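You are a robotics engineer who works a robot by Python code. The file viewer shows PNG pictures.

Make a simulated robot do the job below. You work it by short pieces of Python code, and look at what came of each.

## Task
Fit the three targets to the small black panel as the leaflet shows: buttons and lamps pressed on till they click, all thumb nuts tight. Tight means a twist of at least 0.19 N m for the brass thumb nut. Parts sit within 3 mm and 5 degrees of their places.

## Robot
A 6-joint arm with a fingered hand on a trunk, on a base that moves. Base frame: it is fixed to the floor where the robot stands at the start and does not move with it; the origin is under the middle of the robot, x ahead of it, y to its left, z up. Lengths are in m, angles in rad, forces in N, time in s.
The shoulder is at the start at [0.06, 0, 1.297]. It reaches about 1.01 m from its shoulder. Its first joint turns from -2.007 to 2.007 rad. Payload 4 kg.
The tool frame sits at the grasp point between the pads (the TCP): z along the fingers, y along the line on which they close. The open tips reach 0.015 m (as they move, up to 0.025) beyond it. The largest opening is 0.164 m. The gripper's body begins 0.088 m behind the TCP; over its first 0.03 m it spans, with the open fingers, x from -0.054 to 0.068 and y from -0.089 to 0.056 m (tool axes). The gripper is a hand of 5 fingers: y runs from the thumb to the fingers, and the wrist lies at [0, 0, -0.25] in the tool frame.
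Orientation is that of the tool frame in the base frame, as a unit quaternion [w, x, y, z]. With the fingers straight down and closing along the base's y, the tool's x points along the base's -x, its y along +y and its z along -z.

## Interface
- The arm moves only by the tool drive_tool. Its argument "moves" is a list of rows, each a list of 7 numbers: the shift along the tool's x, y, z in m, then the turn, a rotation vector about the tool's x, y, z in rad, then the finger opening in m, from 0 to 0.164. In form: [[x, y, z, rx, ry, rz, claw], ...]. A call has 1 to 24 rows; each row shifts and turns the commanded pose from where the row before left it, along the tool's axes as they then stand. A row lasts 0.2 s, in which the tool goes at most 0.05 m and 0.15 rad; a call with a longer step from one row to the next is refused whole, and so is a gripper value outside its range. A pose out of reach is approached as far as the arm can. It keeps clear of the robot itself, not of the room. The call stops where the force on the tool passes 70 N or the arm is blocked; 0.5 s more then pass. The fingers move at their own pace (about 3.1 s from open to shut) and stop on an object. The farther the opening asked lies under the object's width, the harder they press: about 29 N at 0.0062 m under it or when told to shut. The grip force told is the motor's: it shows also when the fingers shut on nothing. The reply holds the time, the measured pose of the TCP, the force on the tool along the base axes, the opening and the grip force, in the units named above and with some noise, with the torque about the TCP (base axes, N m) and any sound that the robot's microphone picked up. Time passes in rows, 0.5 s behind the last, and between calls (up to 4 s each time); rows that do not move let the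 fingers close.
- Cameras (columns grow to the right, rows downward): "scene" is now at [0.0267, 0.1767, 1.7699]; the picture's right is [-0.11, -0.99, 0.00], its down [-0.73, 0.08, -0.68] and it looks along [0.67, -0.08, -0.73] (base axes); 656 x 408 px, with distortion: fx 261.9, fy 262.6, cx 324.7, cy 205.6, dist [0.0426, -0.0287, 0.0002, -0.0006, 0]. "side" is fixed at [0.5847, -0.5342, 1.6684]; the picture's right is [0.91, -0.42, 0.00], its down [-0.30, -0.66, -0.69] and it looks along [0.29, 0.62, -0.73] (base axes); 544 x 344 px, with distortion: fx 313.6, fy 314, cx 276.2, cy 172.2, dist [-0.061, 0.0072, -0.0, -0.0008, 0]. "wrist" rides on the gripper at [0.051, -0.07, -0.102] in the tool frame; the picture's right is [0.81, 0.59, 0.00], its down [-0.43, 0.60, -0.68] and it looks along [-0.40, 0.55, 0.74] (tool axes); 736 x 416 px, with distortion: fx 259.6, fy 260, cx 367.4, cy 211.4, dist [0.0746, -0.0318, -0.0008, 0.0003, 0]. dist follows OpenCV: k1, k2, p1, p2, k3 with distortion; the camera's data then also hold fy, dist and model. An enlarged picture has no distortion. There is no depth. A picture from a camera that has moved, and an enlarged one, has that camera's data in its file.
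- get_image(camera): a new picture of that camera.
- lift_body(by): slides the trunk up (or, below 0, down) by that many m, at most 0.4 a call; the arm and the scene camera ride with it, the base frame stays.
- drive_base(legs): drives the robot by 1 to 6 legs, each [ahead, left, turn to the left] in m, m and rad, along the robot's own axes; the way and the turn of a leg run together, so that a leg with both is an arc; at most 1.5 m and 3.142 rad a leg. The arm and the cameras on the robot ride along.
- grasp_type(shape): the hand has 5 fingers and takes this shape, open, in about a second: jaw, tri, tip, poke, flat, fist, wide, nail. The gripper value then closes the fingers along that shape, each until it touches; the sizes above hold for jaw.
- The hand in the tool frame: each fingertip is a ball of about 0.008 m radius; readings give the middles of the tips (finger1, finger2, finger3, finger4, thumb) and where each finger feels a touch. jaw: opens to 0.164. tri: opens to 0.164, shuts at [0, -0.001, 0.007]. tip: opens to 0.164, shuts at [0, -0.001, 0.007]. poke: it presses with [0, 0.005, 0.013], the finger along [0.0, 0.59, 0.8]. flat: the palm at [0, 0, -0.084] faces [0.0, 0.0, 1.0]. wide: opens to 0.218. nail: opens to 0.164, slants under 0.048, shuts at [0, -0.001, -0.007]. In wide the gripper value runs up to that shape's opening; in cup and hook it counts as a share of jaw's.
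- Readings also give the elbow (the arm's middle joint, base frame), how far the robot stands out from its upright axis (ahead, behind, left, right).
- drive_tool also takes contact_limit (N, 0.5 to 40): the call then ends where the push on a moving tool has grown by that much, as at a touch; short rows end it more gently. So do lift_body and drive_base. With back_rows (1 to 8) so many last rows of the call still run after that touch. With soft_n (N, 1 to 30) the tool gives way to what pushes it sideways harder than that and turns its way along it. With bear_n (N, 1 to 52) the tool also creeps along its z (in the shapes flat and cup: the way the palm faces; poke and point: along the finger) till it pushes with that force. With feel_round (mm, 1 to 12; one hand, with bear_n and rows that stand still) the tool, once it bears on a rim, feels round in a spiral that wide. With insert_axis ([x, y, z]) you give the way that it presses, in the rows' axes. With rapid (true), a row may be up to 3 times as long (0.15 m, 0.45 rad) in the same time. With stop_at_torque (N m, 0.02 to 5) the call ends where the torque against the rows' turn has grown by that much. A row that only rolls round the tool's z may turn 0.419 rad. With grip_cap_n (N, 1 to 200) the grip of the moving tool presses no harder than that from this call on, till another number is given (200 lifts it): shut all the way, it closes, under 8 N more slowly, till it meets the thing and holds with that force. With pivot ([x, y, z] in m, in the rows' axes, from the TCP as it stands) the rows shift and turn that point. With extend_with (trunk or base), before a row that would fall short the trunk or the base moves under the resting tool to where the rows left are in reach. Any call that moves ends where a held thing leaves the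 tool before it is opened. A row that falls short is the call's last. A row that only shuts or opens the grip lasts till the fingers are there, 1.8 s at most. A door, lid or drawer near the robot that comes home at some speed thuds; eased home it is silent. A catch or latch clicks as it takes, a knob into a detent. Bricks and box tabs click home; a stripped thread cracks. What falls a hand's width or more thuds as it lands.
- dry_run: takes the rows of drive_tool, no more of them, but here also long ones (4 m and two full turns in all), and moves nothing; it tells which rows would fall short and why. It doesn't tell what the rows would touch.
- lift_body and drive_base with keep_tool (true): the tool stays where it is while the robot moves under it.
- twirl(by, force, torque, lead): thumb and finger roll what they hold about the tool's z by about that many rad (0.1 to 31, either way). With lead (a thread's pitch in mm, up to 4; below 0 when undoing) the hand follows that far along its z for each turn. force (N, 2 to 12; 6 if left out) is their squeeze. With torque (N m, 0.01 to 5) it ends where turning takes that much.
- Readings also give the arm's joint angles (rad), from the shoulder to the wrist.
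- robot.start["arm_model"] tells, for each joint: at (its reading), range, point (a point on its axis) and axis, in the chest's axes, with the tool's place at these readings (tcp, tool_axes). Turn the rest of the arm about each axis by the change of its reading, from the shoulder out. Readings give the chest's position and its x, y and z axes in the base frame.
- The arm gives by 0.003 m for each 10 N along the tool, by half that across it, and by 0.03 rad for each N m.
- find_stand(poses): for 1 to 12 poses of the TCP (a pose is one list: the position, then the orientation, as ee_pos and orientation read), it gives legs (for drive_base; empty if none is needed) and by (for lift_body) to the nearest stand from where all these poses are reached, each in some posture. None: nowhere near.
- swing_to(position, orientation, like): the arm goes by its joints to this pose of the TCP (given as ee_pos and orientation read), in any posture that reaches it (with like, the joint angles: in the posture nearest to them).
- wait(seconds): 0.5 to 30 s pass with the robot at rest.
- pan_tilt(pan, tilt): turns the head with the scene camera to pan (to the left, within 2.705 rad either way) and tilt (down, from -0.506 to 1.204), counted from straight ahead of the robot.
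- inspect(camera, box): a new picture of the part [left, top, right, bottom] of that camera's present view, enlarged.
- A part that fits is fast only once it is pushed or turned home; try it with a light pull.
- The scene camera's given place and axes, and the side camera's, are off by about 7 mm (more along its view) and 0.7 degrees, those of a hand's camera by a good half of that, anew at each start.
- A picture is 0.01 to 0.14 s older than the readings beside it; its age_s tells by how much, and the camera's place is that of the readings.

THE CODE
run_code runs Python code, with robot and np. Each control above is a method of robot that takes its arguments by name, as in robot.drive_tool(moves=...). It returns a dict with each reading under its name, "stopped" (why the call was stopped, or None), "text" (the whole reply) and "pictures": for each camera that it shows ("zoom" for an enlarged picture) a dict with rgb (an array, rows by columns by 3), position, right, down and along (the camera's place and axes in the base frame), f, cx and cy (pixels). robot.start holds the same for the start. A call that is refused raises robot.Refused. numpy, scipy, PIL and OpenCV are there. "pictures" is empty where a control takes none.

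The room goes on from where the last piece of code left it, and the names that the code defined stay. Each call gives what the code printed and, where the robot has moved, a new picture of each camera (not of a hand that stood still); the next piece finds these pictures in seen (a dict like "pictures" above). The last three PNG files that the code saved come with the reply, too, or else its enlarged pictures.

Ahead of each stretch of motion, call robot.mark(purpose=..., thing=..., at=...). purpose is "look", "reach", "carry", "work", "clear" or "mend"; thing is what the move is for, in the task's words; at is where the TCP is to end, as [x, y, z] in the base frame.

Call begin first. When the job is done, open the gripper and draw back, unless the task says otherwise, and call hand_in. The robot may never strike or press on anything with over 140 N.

Request:
begin()

```text
The code runs in /workdir/runs/start0.
clock: 0.0
ee_pos: [0.5034, -0.1211, 1.0923]
orientation: [0.0, 0.0, 1.0, 0.0]
force: [-0.2, 0.4, -0.3]
torque: [-0.01, -0.04, 0.03]
finger_gap: 0.1641
grasp_force: 0.0
shape: jaw
fingertips: [[0.0845, -0.0283, 0.0062], [0.0529, 0.073, 0.0079], [-0.0528, 0.0724, 0.0074], [-0.0847, -0.0283, 0.0069], [0.0002, -0.0909, 0.0074]]
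joint angles: [0.271, 0.351, 0.0, 2.049, 0.0, 0.74, -1.84]
elbow: [0.2097, -0.0433, 1.612]
trunk travel left (down, up): [-0.825, 0.165]
robot x, y, heading: [0.0055, -0.0019, 0.0]
stands out: [0.601, 0.333, 0.308, 0.316]
chest position: [0.002, 0.0005, 1.2966]
chest axes: [[1.0, 0.0, -0.0012], [0.0, 1.0, -0.0004], [0.0012, 0.0004, 1.0]]
head pan, tilt: [-0.112, 0.824]
at 0 s; pictures: scene, wrist, side
```

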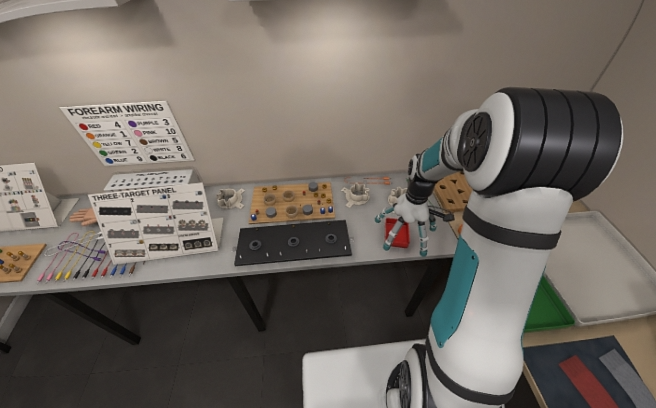

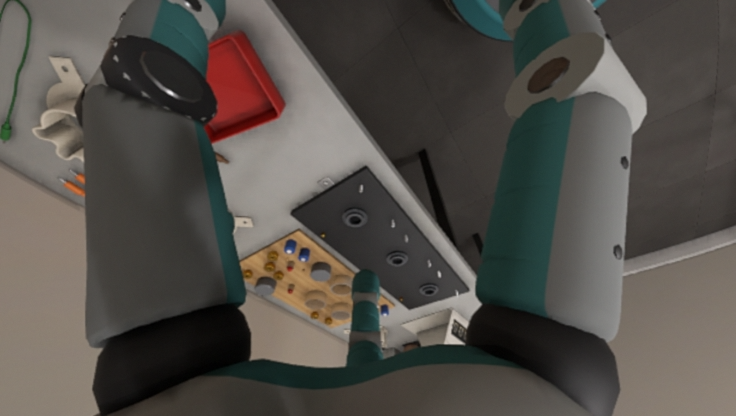

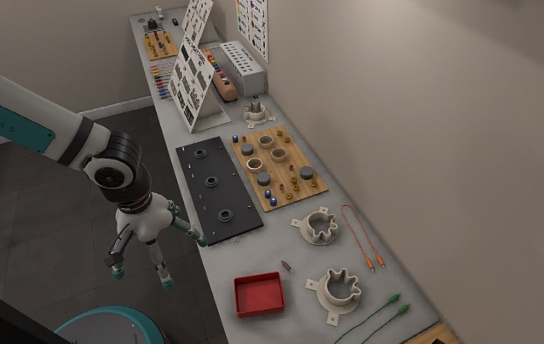

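```python
from PIL import Image
import cv2, pickle
print(robot.start.keys())
print(robot.start['arm_model'])
def sv(p,name,scale=1):
    im=Image.fromarray(np.asarray(p['rgb']).astype(np.uint8))
    if scale!=1: im=im.resize((int(im.width*scale),int(im.height*scale)),Image.LANCZOS)
    im.save(name)
r=robot.inspect(camera='scene',box=[85,175,225,265]); z1=r['pictures']['zoom']; print({k:v for k,v in z1.items() if k!='rgb'}, z1['rgb'].shape); sv(z1,'a.png')
r=robot.inspect(camera='scene',box=[230,170,360,270]); z2=r['pictures']['zoom']; sv(z2,'b.png')
r=robot.inspect(camera='side',box=[170,115,340,250]); z3=r['pictures']['zoom']; sv(z3,'c.png')
print(r['text'])
```

```text
dict_keys(['stopped', 'text', 'clock', 'ee_pos', 'orientation', 'force', 'torque', 'finger_gap', 'grasp_force', 'shape', 'fingertips', 'joint angles', 'elbow', 'trunk travel left (down, up)', 'robot x, y, heading', 'stands out', 'chest position', 'chest axes', 'head pan, tilt', 'pictures', 'arm_model'])
{'at': [0.27018, 0.35168, 0.0, 2.04902, -0.00035, 0.74037, -1.84028], 'range': [[-1.95477, 1.95477], [-0.31416, 2.70526], [0.0, 0.0], [0.03491, 2.56563], [-2.86234, 2.86234], [-1.41372, 1.41372], [-3.00197, 3.00197]], 'point': [[0.0585, -0.0005, -0.0996], [0.0584, -0.0005, 0.0004], [0.0934, -0.0103, 0.0998], [0.2103, -0.0428, 0.3183], [0.3223, -0.0738, 0.2493], [0.5014, -0.1232, 0.0467], [0.5015, -0.1232, -0.0233]], 'axis': [[0.0012, 0.0004, -1.0], [0.2668, 0.9637, 0.0007], [0.0, 0.0, 0.0], [0.2668, 0.9637, 0.0007], [0.6515, -0.1798, -0.737], [0.2666, 0.9638, 0.0005], [0.0018, 0.0, -1.0]], 'slides': [False, False, False, False, False, False, False], 'tcp': [0.5018, -0.1232, -0.2033], 'tool_axes': [[-1.0, 0.0003, -0.0018], [0.0003, 1.0, 0.0], [0.0018, 0.0, -1.0]]}
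{'position': array([0.0267, 0.1767, 1.7699]), 'right': array([-1.114e-01, -9.938e-01,  5.000e-04]), 'down': array([-0.7296,  0.0814, -0.679 ]), 'along': array([ 0.6748, -0.076 , -0.7341]), 'f': 1210.3, 'cx': 1101.0, 'cy': 140.1, 'age_s': 0.045} (412, 656, 3)
2.54 times; it has an f, cx and cy of its own
at 0 s; pictures: a.png, b.png, c.png
```

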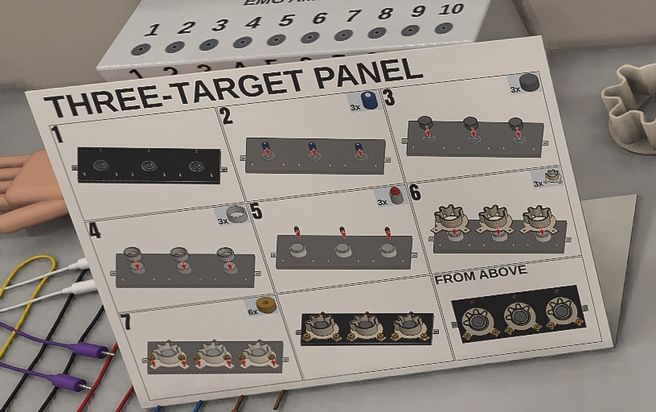

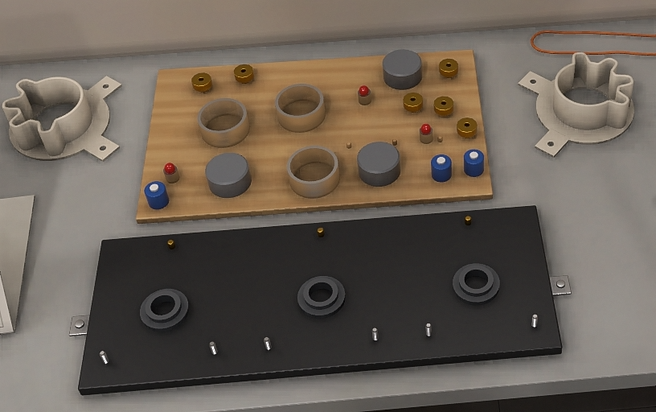

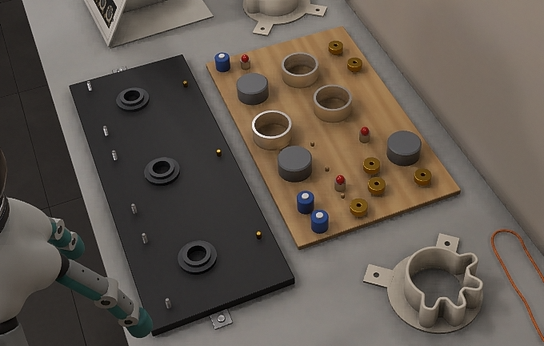

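```python
def zoom(cam,box,name=None,scale=1):
    r=robot.inspect(camera=cam,box=box); z=r['pictures']['zoom']
    if name: sv(z,name,scale)
    return z
z=zoom('scene',[128,185,178,220],'a.png',1.5)
z=zoom('scene',[165,180,215,215],'b.png',1.5)
z=zoom('scene',[98,212,148,247],'c.png',1.5)
```

```text
at 0 s; pictures: a.png, b.png, c.png
```

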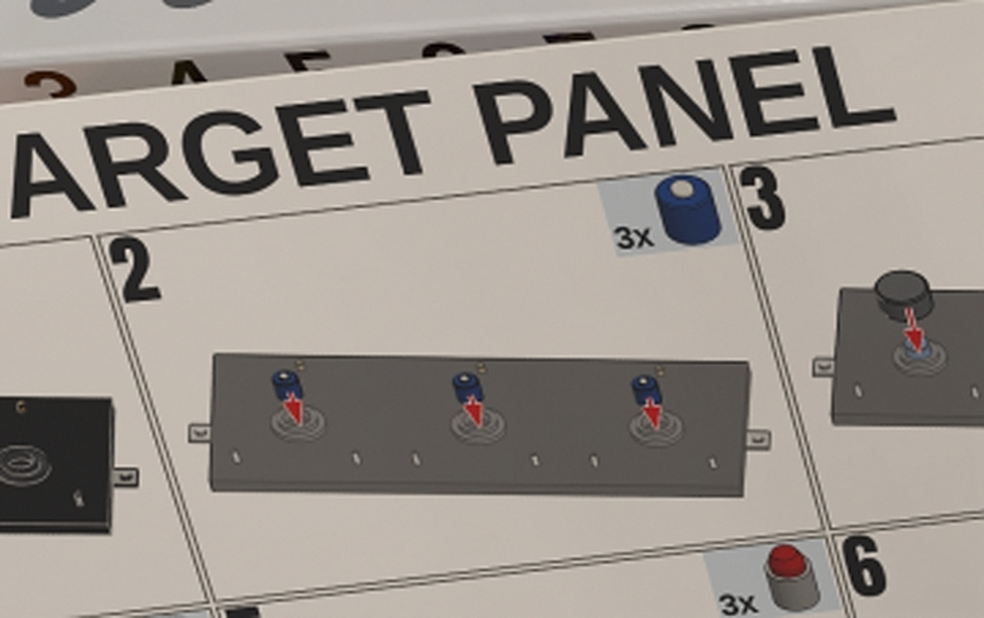

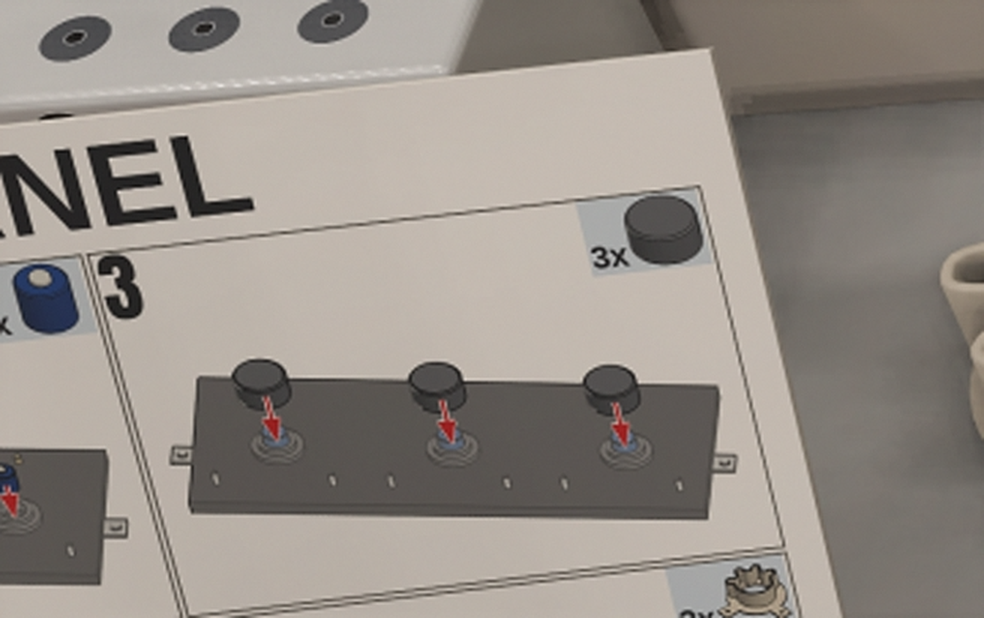

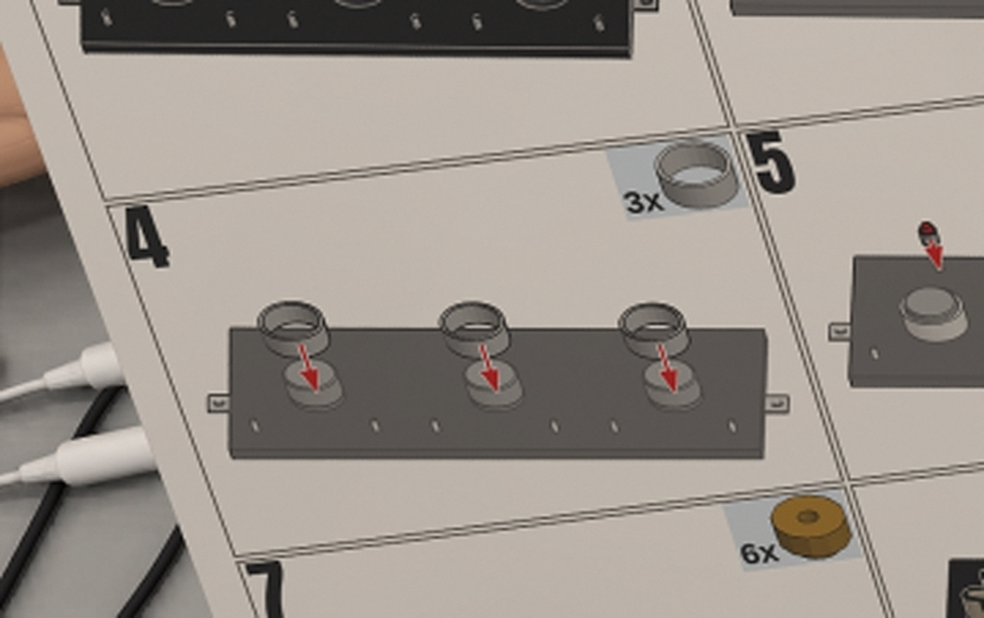

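```python
z=zoom('scene',[135,208,185,243],'a.png',1.5)
z=zoom('scene',[170,205,220,240],'b.png',1.5)
z=zoom('scene',[105,232,155,267],'c.png',1.5)
```

```text
at 0 s; pictures: a.png, b.png, c.png
```

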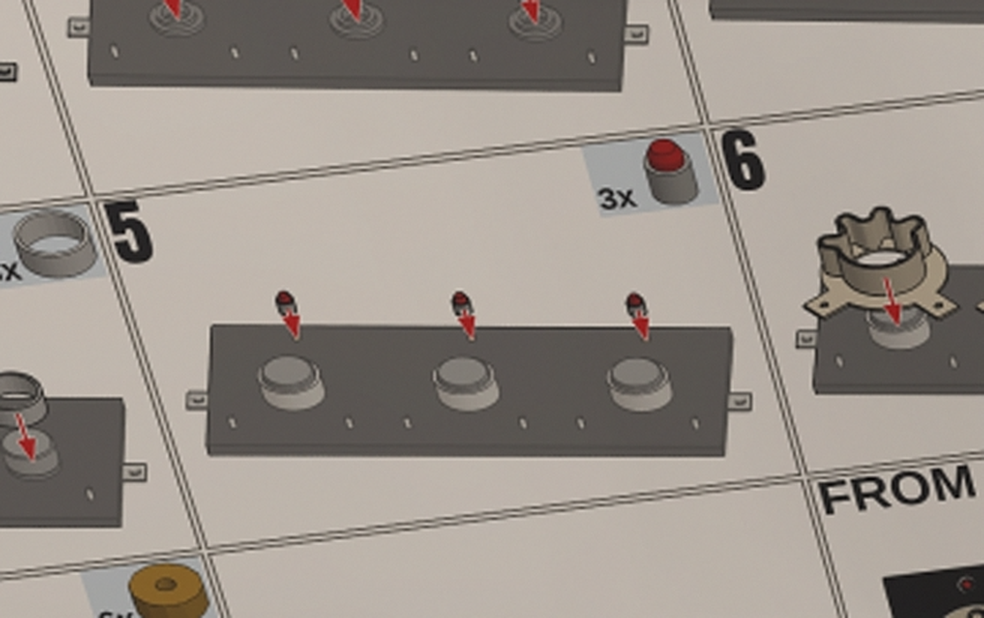

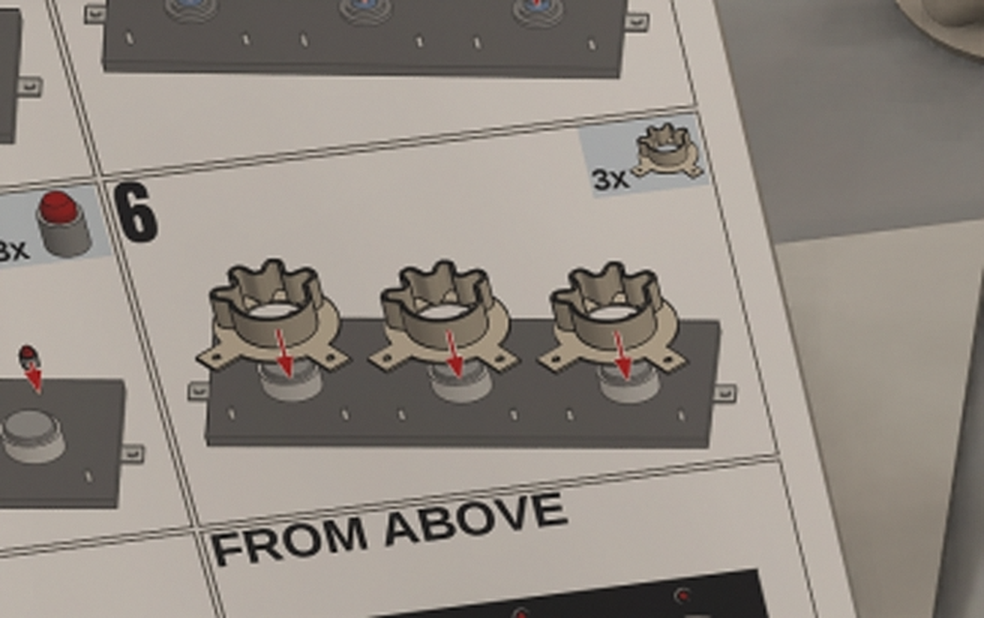

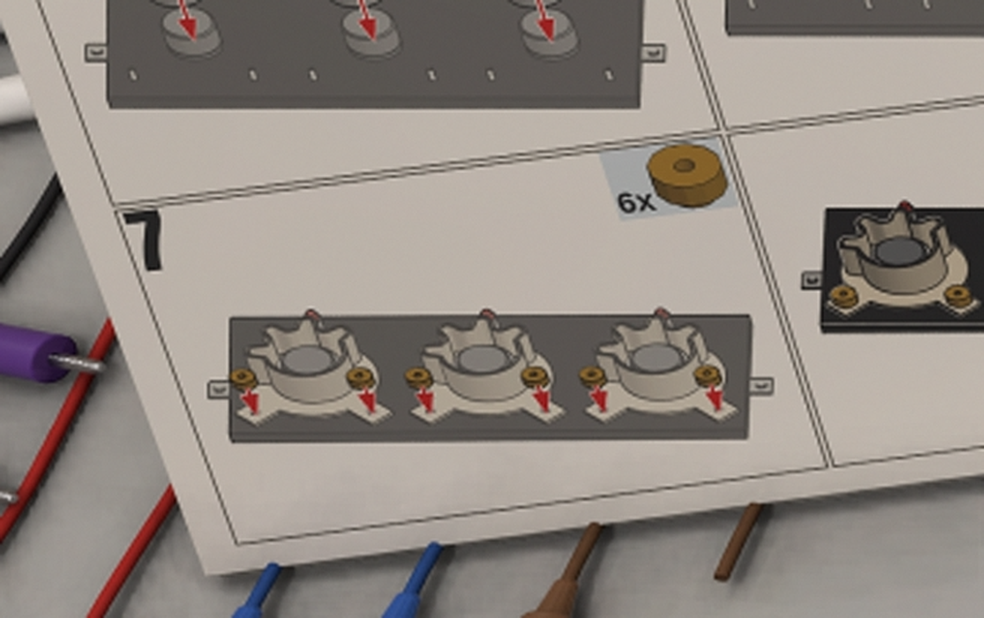

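```python
z=zoom('scene',[140,228,190,263],'a.png',1.5)
z=zoom('scene',[172,226,222,261],'b.png',1.5)
z=zoom('scene',[90,195,140,230],'c.png',1.5)
```

```text
at 0 s; pictures: a.png, b.png, c.png
```

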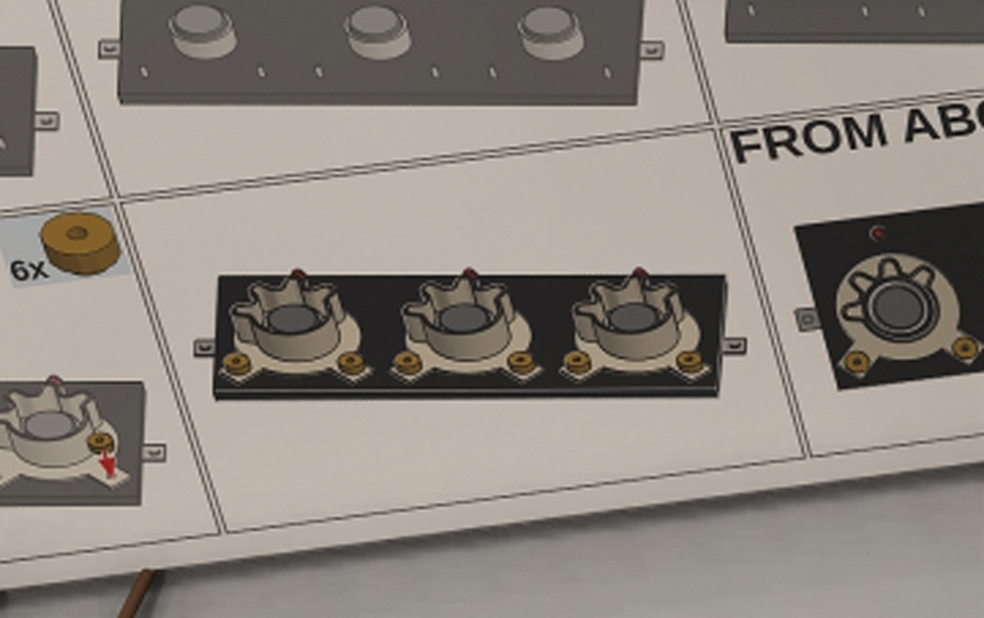

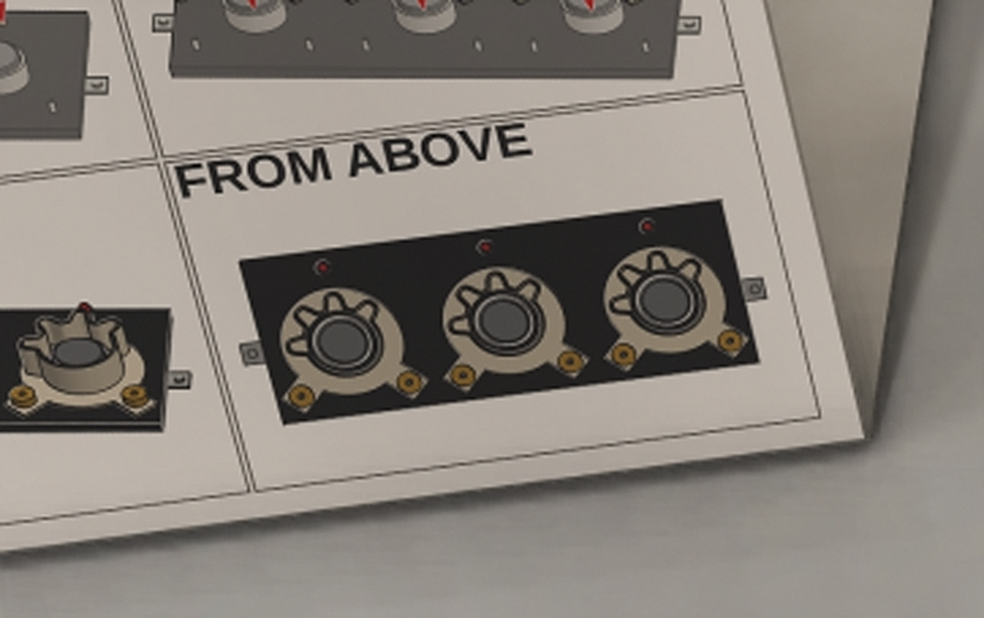

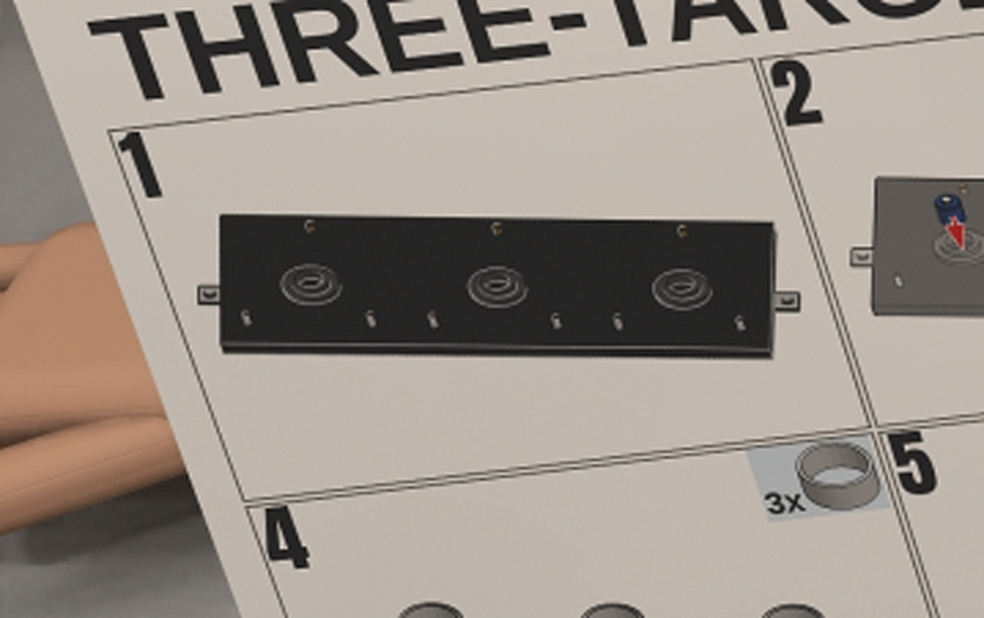

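```python
z=zoom('scene',[245,180,295,225],'a.png',1.5)
z=zoom('scene',[290,177,340,222],'b.png',1.5)
z=zoom('side',[225,120,335,215],'c.png',1.8)
```

```text
at 0 s; pictures: a.png, b.png, c.png
```

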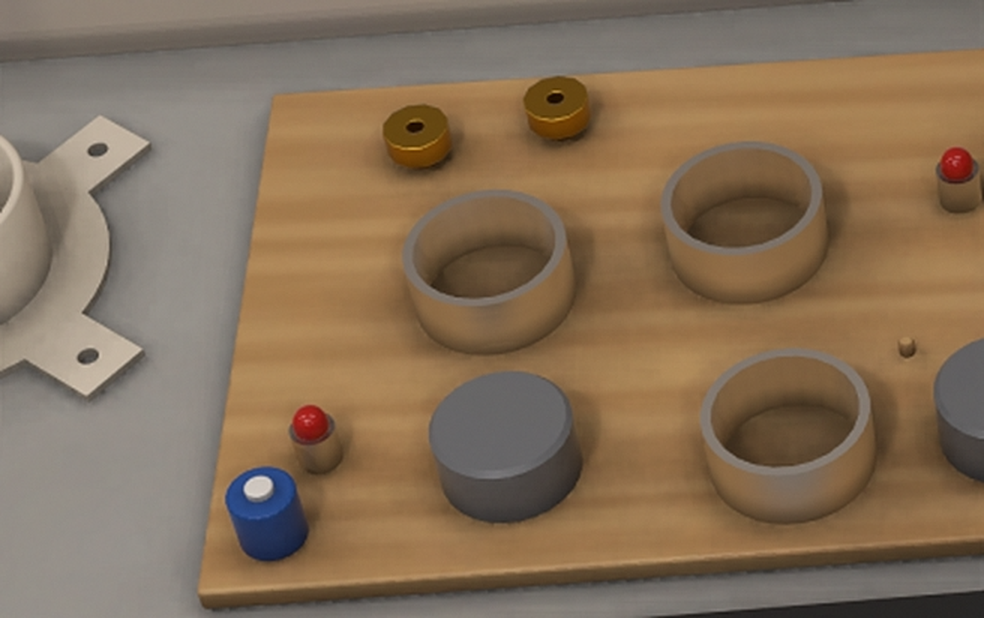

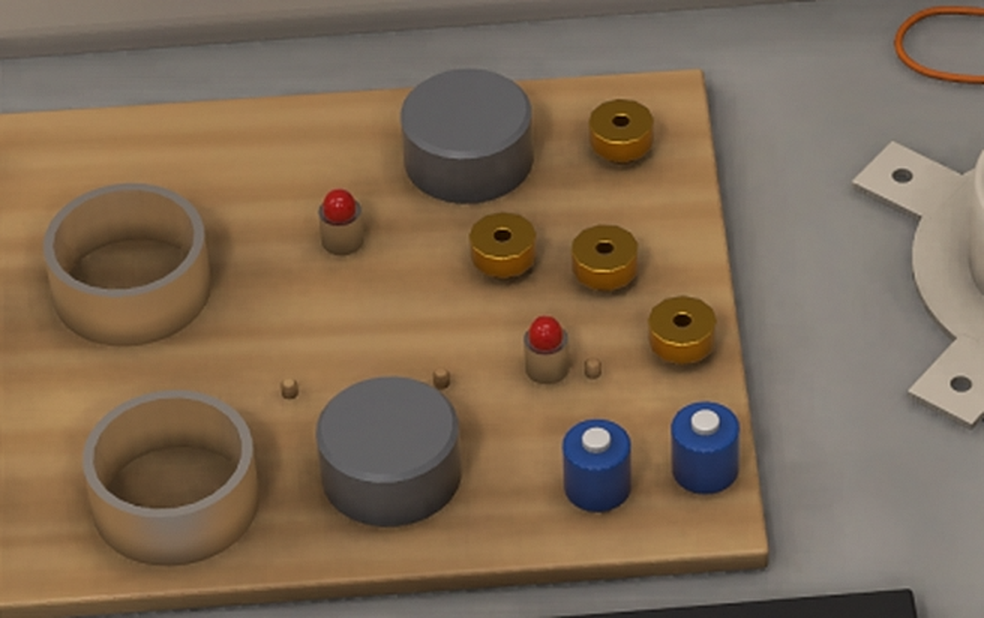

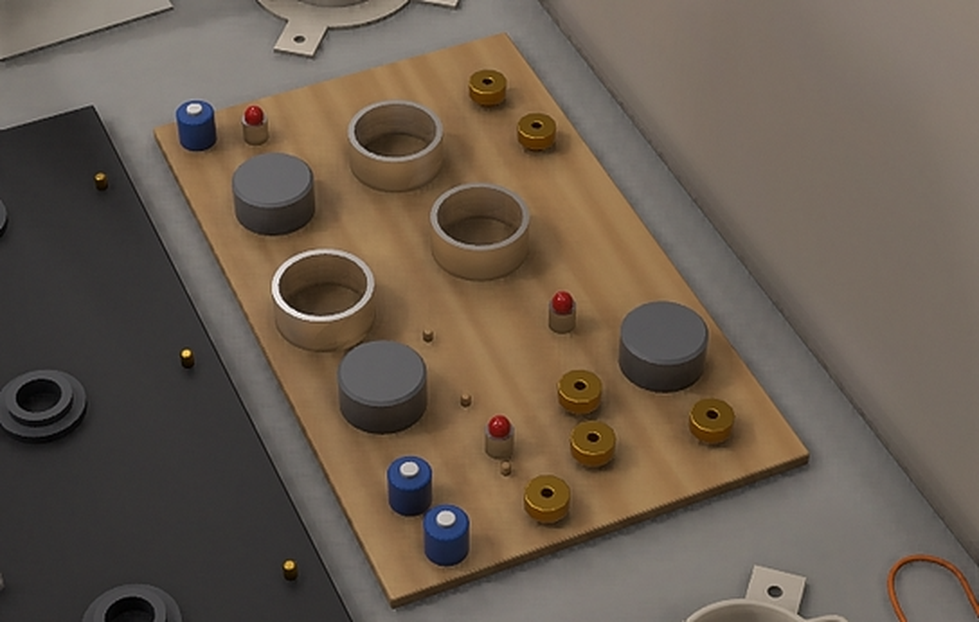

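```python
Z={}
Z['sc_pl']=zoom('scene',[228,218,298,268],'a.png',1.5)
Z['sc_pr']=zoom('scene',[288,212,358,262],'b.png',1.5)
Z['sd_p']=zoom('side',[170,130,280,250],'c.png',2)
for k,z in Z.items(): print(k,z['f'],z['cx'],z['cy'],z['rgb'].shape)
```

```text
sc_pl 2166.5 835.4 -101.6 (412, 656, 3)
sc_pr 2166.5 341.9 -53.2 (412, 656, 3)
sd_p 896.0 419.7 121.1 (346, 544, 3)
at 0 s; pictures: a.png, b.png, c.png
```

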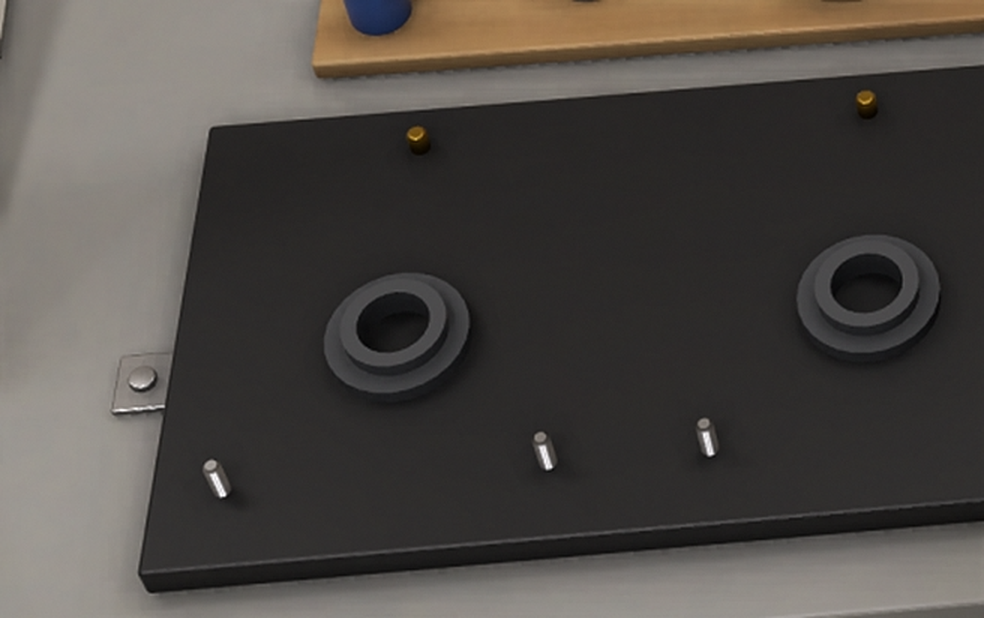

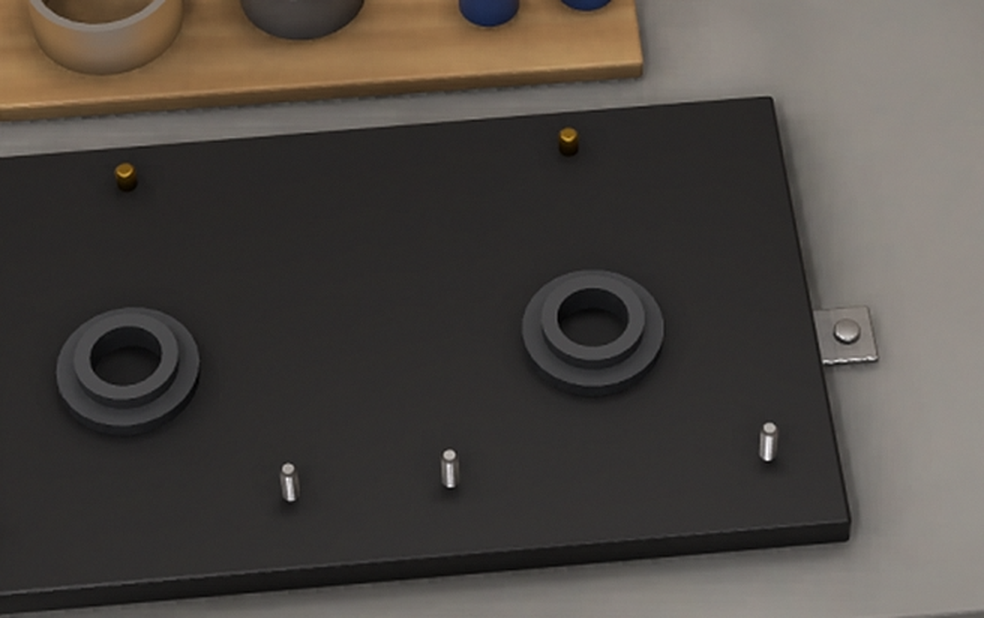

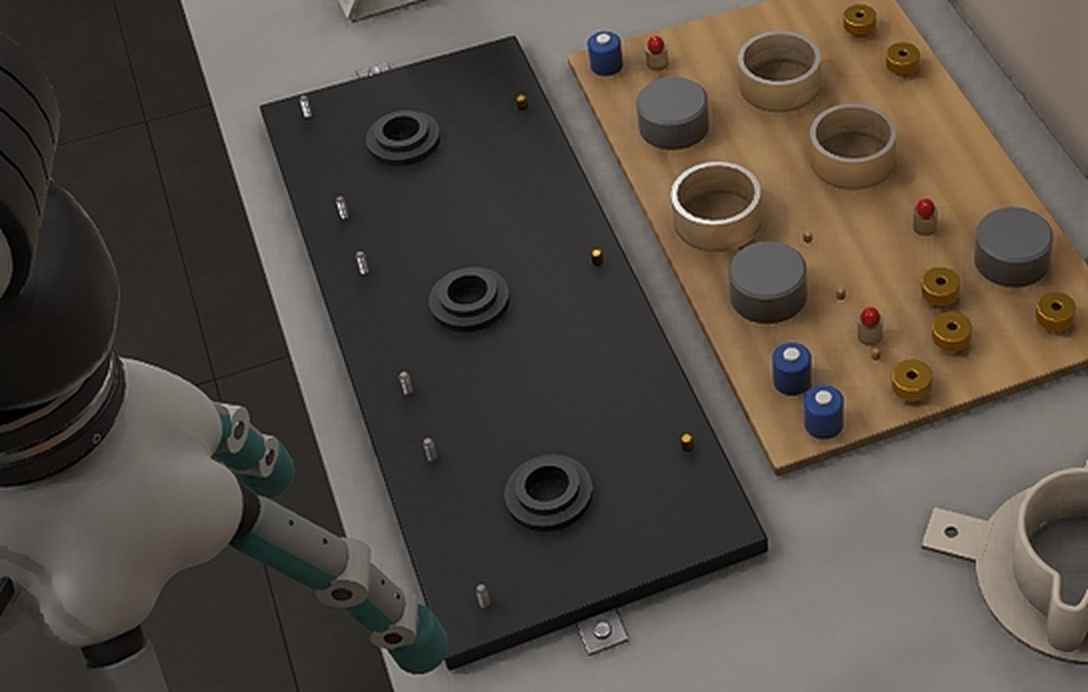

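```python
Z['sc_g1']=zoom('scene',[208,180,258,215],'a.png',1.5)
Z['sc_g2']=zoom('scene',[335,172,425,222],'b.png',1.5)
Z['sd_g']=zoom('side',[270,195,400,335],'c.png',2)
for k,z in Z.items(): print(k,z['f'],z['cx'],z['cy'],z['rgb'].shape)
```

```text
sc_pl 2166.5 835.4 -101.6 (412, 656, 3)
sc_pr 2166.5 341.9 -53.2 (412, 656, 3)
sd_p 896.0 419.7 121.1 (346, 544, 3)
sc_g1 3095.7 1404.6 301.1 (412, 656, 3)
sc_g2 1919.0 -75.3 268.5 (412, 656, 3)
sd_g 751.5 126.9 -54.8 (346, 544, 3)
at 0 s; pictures: a.png, b.png, c.png
```

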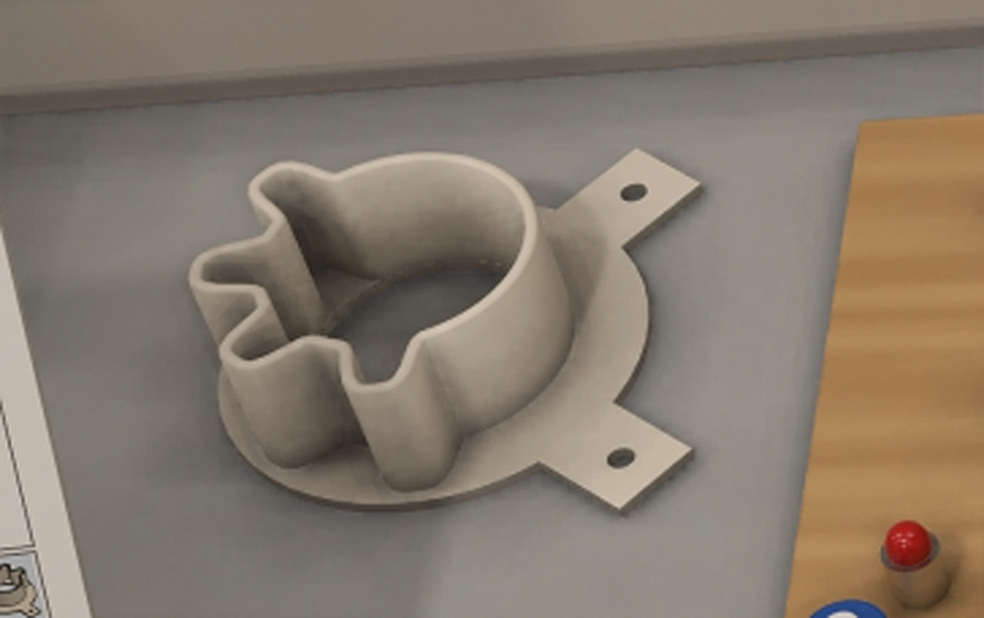

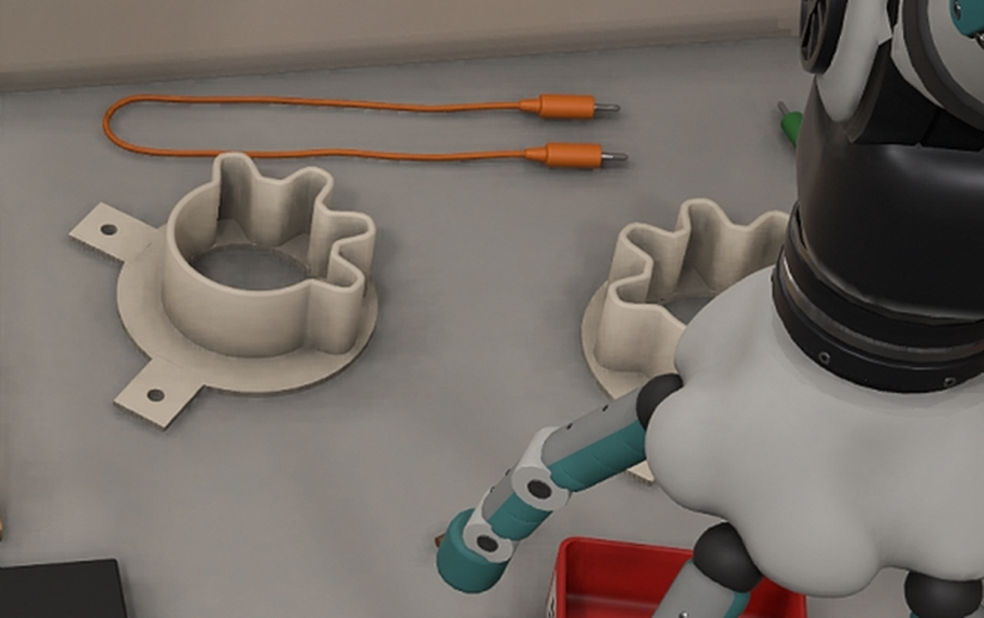

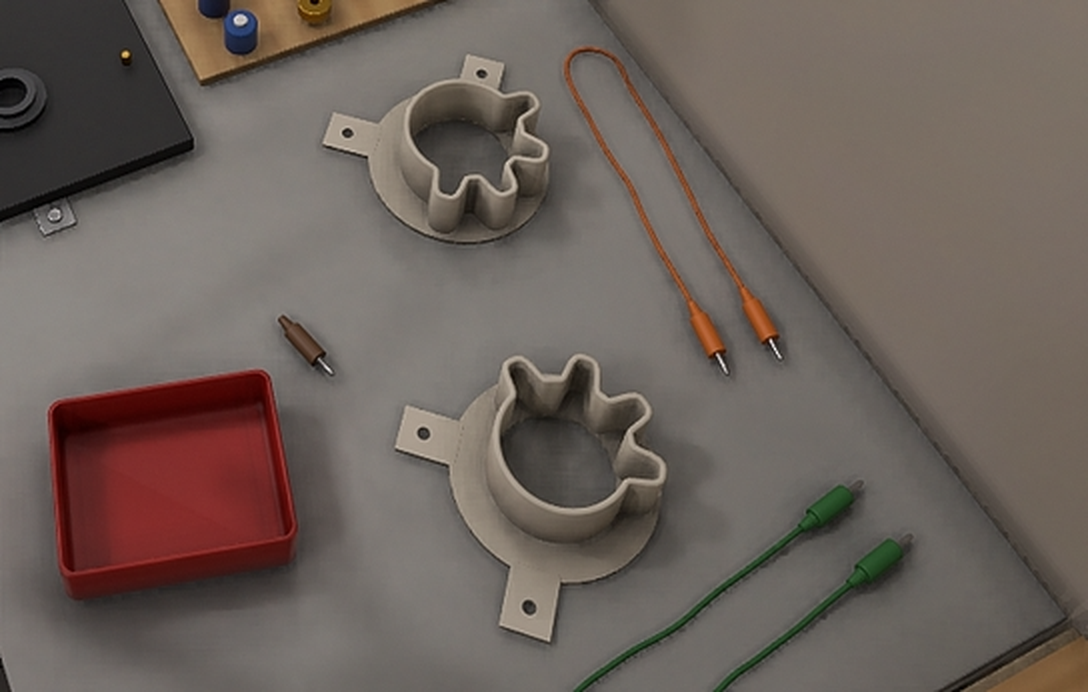

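```python
from scipy.spatial.transform import Rotation as Rot
from scipy.optimize import least_squares
np.set_printoptions(precision=4,suppress=True,linewidth=160)
def camR(z):
    R=np.stack([z['right'],z['down'],z['along']],1).astype(float)
    U,_,Vt=np.linalg.svd(R); return U@Vt
def ray(z,u,v,s=1):
    u=(u+.5)/s-.5; v=(v+.5)/s-.5
    d=camR(z)@np.array([(u-z['cx'])/z['f'],(v-z['cy'])/z['f'],1.]); return np.array(z['position'],float),d/np.linalg.norm(d)
def proj(z,P):
    q=(np.atleast_2d(P)-z['position'])@camR(z); return np.stack([z['cx']+z['f']*q[:,0]/q[:,2],z['cy']+z['f']*q[:,1]/q[:,2]],1)
def tri(rays):
    A=np.zeros((3,3));b=np.zeros(3)
    for o,d in rays:
        M=np.eye(3)-np.outer(d,d);A+=M;b+=M@o
    P=np.linalg.solve(A,b); return P,[np.linalg.norm(np.cross(P-o,d)) for o,d in rays]
def onz(r,h):
    o,d=r; return o+d*(h-o[2])/d[2]
F={'st1':(('sc_pl',211,465),(305,99)),'st2':(('sc_pl',541,437),(341,200)),'st3':(('sc_pl',704,424),(361,255)),
'st4':(('sc_pr',288,468),(404,376)),'st5':(('sc_pr',449,455),(429,442)),'st6':(('sc_pr',769,428),(481,588)),
'lp1':(('sc_pl',416,133),(521,98)),'lp2':(('sc_pl',865,97),(597,253)),'lp3':(('sc_pr',568,134),(686,438)),
'so1':(('sc_pl',393,322),(401,128)),'so2':(('sc_pl',866,283),(467,290)),'so3':(('sc_pr',592,317),(547,484)),
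'cFL':(('sc_pl',210,128),(515,37)),'cNL':(('sc_pl',139,572),(260,106)),'cFR':(('sc_pr',772,97),(767,539)),'cNR':(('sc_pr',850,521),(449,657)),'scr':(('sc_pr',847,329),(602,629))}
P0={}
for k,(a,b) in F.items():
    P,e=tri([ray(Z[a[0]],a[1],a[2],1.5),ray(Z['sd_p'],b[0],b[1],2)]); P0[k]=P; print(k,P,np.array(e))
print(robot.start['pictures']['wrist'].keys())
print({k:v for k,v in robot.start['pictures']['wrist'].items() if k!='rgb'})
```

```text
st1 [0.6377 0.4524 0.8455] [0.0013 0.0013]
st2 [0.636  0.3447 0.8463] [0.0013 0.0013]
st3 [0.6354 0.2911 0.8462] [0.0011 0.0011]
st4 [0.6337 0.1832 0.8473] [0.0013 0.0013]
st5 [0.6334 0.1294 0.8473] [0.0009 0.0009]
st6 [0.6313 0.0214 0.8492] [0.0004 0.0004]
lp1 [0.773  0.3949 0.8419] [0.001 0.001]
lp2 [0.7714 0.234  0.8423] [0.001 0.001]
lp3 [0.7683 0.0724 0.8445] [0.0009 0.0009]
so1 [0.6895 0.3971 0.8444] [0.001 0.001]
so2 [0.6874 0.2359 0.8447] [0.0011 0.0011]
so3 [0.6854 0.0743 0.8456] [0.0009 0.0009]
cFL [0.7919 0.472  0.8314] [0.0012 0.0012]
cNL [0.6086 0.4757 0.8311] [0.0014 0.0014]
cFR [ 0.7848 -0.006   0.8363] [0.0003 0.0003]
cNR [ 0.6036 -0.0019  0.8324] [0.0006 0.0006]
scr [ 0.6837 -0.0164  0.8278] [0.0002 0.0002]
dict_keys(['position', 'right', 'down', 'along', 'f', 'cx', 'cy', 'fy', 'dist', 'model', 'age_s', 'rgb'])
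{'position': array([ 0.4548, -0.194 ,  1.1951]), 'right': array([-0.8092,  0.5876,  0.0004]), 'down': array([0.4322, 0.5947, 0.6779]), 'along': array([ 0.3982,  0.5487, -0.7351]), 'f': 259.6, 'cx': 367.4, 'cy': 211.4, 'fy': 260.0, 'dist': array([ 0.0746, -0.0318, -0.0008,  0.0003,  0.    ]), 'model': 'radial', 'age_s': 0.047}
at 0 s; pictures: none, as the robot has not moved
```

```python
Z['sc_bl']=zoom('scene',[245,180,295,225])
Z['sc_br']=zoom('scene',[290,177,340,222])
Z['sd_b']=zoom('side',[225,120,335,215])
F={'sw1':(('sc_bl',258,488),(194,108)),'sw2':(('sc_br',596,438),(409,469)),'sw3':(('sc_br',704,421),(446,518)),
'bt1':(('sc_bl',501,424),(273,178)),'bt2':(('sc_br',388,427),(383,371)),'bt3':(('sc_br',466,113),(664,330)),
'rg1':(('sc_bl',486,247),(395,131)),'rg2':(('sc_bl',742,198),(479,216)),'rg3':(('sc_bl',786,412),(323,286)),
'la1':(('sc_bl',310,422),(254,115)),'la2':(('sc_br',339,206),(562,302)),'la3':(('sc_br',545,333),(499,426)),
'n1':(('sc_bl',415,127),(487,81)),'n2':(('sc_bl',555,98),(536,125)),'n3':(('sc_br',502,235),(580,385)),'n4':(('sc_br',604,247),(593,437)),'n5':(('sc_br',682,320),(547,492)),'n6':(('sc_br',621,120),(712,414)),
'pg1':(('sc_br',289,384),(428,333)),'pg2':(('sc_br',441,374),(466,398)),'pg3':(('sc_br',592,364),(506,465)),
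'bNL':(('sc_bl',200,595),(154,131)),'bFL':(('sc_bl',274,96),(505,34)),'bFR':(('sc_br',701,70),(808,456)),'bNR':(('sc_br',767,551),(391,601))}
for k,(a,b) in F.items():
    P,e=tri([ray(Z[a[0]],a[1],a[2],1.5),ray(Z['sd_b'],b[0],b[1],1.8)]); P0[k]=P; print(k,P,np.array(e))
for k,(a,b) in {'g2a':((108,229),(482,73)),'g2b':((156,395),(347,132))}.items():
    P,e=tri([ray(Z['sc_g2'],*a,1.5),ray(Z['sd_g'],*b,2)]); P0[k]=P; print(k,P,np.array(e))
print(onz(ray(Z['sc_g1'],634,191,1.5),.824),onz(ray(Z['sc_g1'],621,458,1.5),.824))
print(onz(ray(Z['sd_g'],423,433,2),.827),onz(ray(Z['sd_g'],529,607,2),.827))
def ortho(z,h,x0,x1,y0,y1,res=0.0005):
    # image: up=+x, right=-y
    xs=np.arange(x1,x0,-res); ys=np.arange(y1,y0,-res)
    X,Y=np.meshgrid(xs,ys,indexing='ij'); P=np.stack([X.ravel(),Y.ravel(),np.full(X.size,h)],1)
    uv=proj(z,P).astype(np.float32).reshape(X.shape+(2,))
    return cv2.remap(np.asarray(z['rgb']),uv[...,0],uv[...,1],cv2.INTER_CUBIC)
import time
```

```text
sw1 [0.8413 0.4152 0.8555] [0.0005 0.0005]
sw2 [0.8442 0.0942 0.8581] [0.0007 0.0007]
sw3 [0.8481 0.0568 0.8581] [0.0006 0.0006]
bt1 [0.8622 0.3358 0.8545] [0.0002 0.0002]
bt2 [0.8595 0.1644 0.8559] [0.0003 0.0003]
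bt3 [1.0102 0.1252 0.8591] [0.0004 0.0004]
rg1 [0.9443 0.3426 0.8569] [0.0009 0.0009]
rg2 [0.958  0.2521 0.8579] [0.0009 0.0009]
rg3 [0.8553 0.2392 0.8555] [0.0009 0.0009]
la1 [0.8748 0.4013 0.849 ] [0.0007 0.0007]
la2 [0.973  0.1746 0.8519] [0.0008 0.0008]
la3 [0.9014 0.1063 0.8517] [0.0007 0.0007]
n1 [1.0199 0.3724 0.8473] [0.0006 0.0006]
n2 [1.029  0.3211 0.8478] [0.0008 0.0008]
n3 [0.9549 0.1168 0.8487] [0.0007 0.0007]
n4 [0.9443 0.0807 0.849 ] [0.0008 0.0008]
n5 [0.9054 0.0573 0.8488] [0.0006 0.0006]
n6 [1.0086 0.0674 0.8505] [0.0009 0.0009]
pg1 [0.9008 0.1973 0.8368] [0.0008 0.0008]
pg2 [0.8995 0.1436 0.837 ] [0.0008 0.0008]
pg3 [0.8978 0.0903 0.8381] [0.0003 0.0003]
bNL [0.8203 0.4381 0.8272] [0.0009 0.0009]
bFL [1.0602 0.4296 0.831 ] [0.0009 0.0009]
bFR [1.0488 0.0317 0.8351] [0.0015 0.0015]
bNR [0.8097 0.0395 0.8318] [0.0009 0.0009]
g2a [ 0.988  -0.0362  0.8315] [0.0004 0.0004]
g2b [ 0.8814 -0.0401  0.8306] [0.0001 0.0001]
[1.0473 0.4956 0.824 ] [0.9395 0.4883 0.824 ]
[ 0.8274 -0.2406  0.827 ] [ 0.832  -0.3473  0.827 ]
at 0 s; pictures: 023_zoom.png, 024_zoom.png, 025_zoom.png
```

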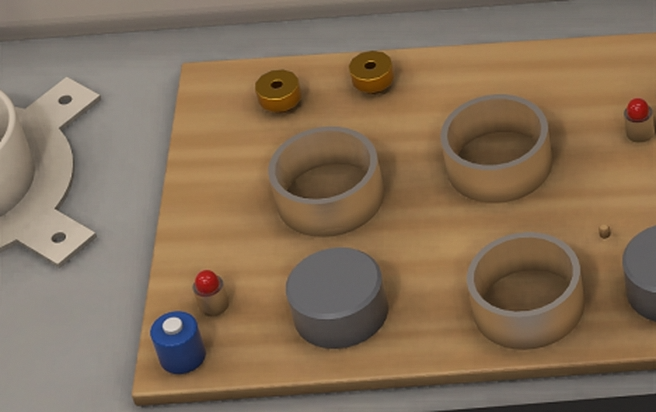

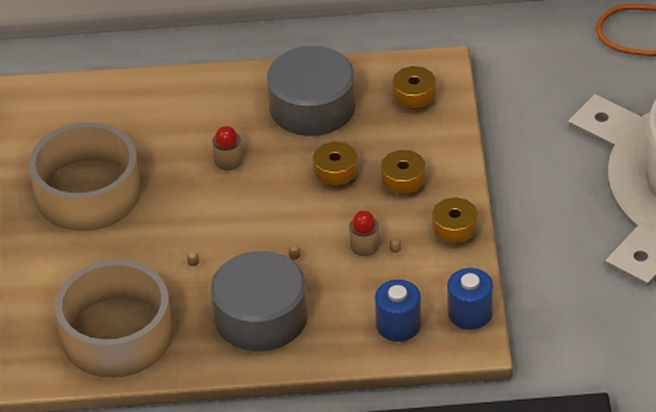

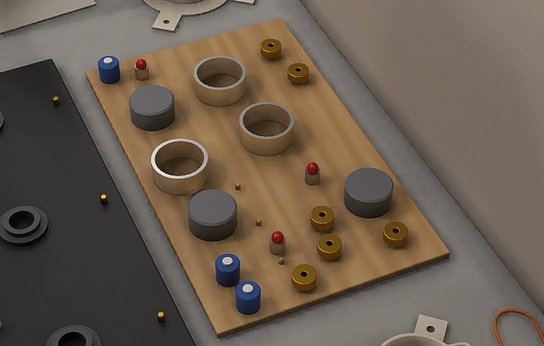

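```python
Z['sc_all']=zoom('scene',[150,130,500,360],'a.png',1.5)
Z['sd_all']=zoom('side',[0,0,544,344],'b.png',2)
def Ryaw(psi):
    return Rot.from_euler('z',psi).as_matrix()@np.diag([-1.,1,-1])
def quat(R):
    q=Rot.from_matrix(R).as_quat(); return [q[3],q[0],q[1],q[2]]
def q2R(q): return Rot.from_quat([q[1],q[2],q[3],q[0]]).as_matrix()
pts=[(1.029,.321,.845),(1.02,.372,.845),(1.02,.372,.92),(1.01,.067,.845),(.995,.545,.85),(.995,.545,.93),(.885,-.29,.85),(.885,-.29,.93),(.632,.13,.845),(.632,.13,.95),(.637,.452,.845),(.63,.02,.845)]
poses=[list(p)+quat(Ryaw(-1.57)) for p in pts]
r=robot.find_stand(poses=poses); print(r['text'])
```

```text
legs: None
by: None
at 0 s; pictures: scene, wrist, side, a.png, b.png
```

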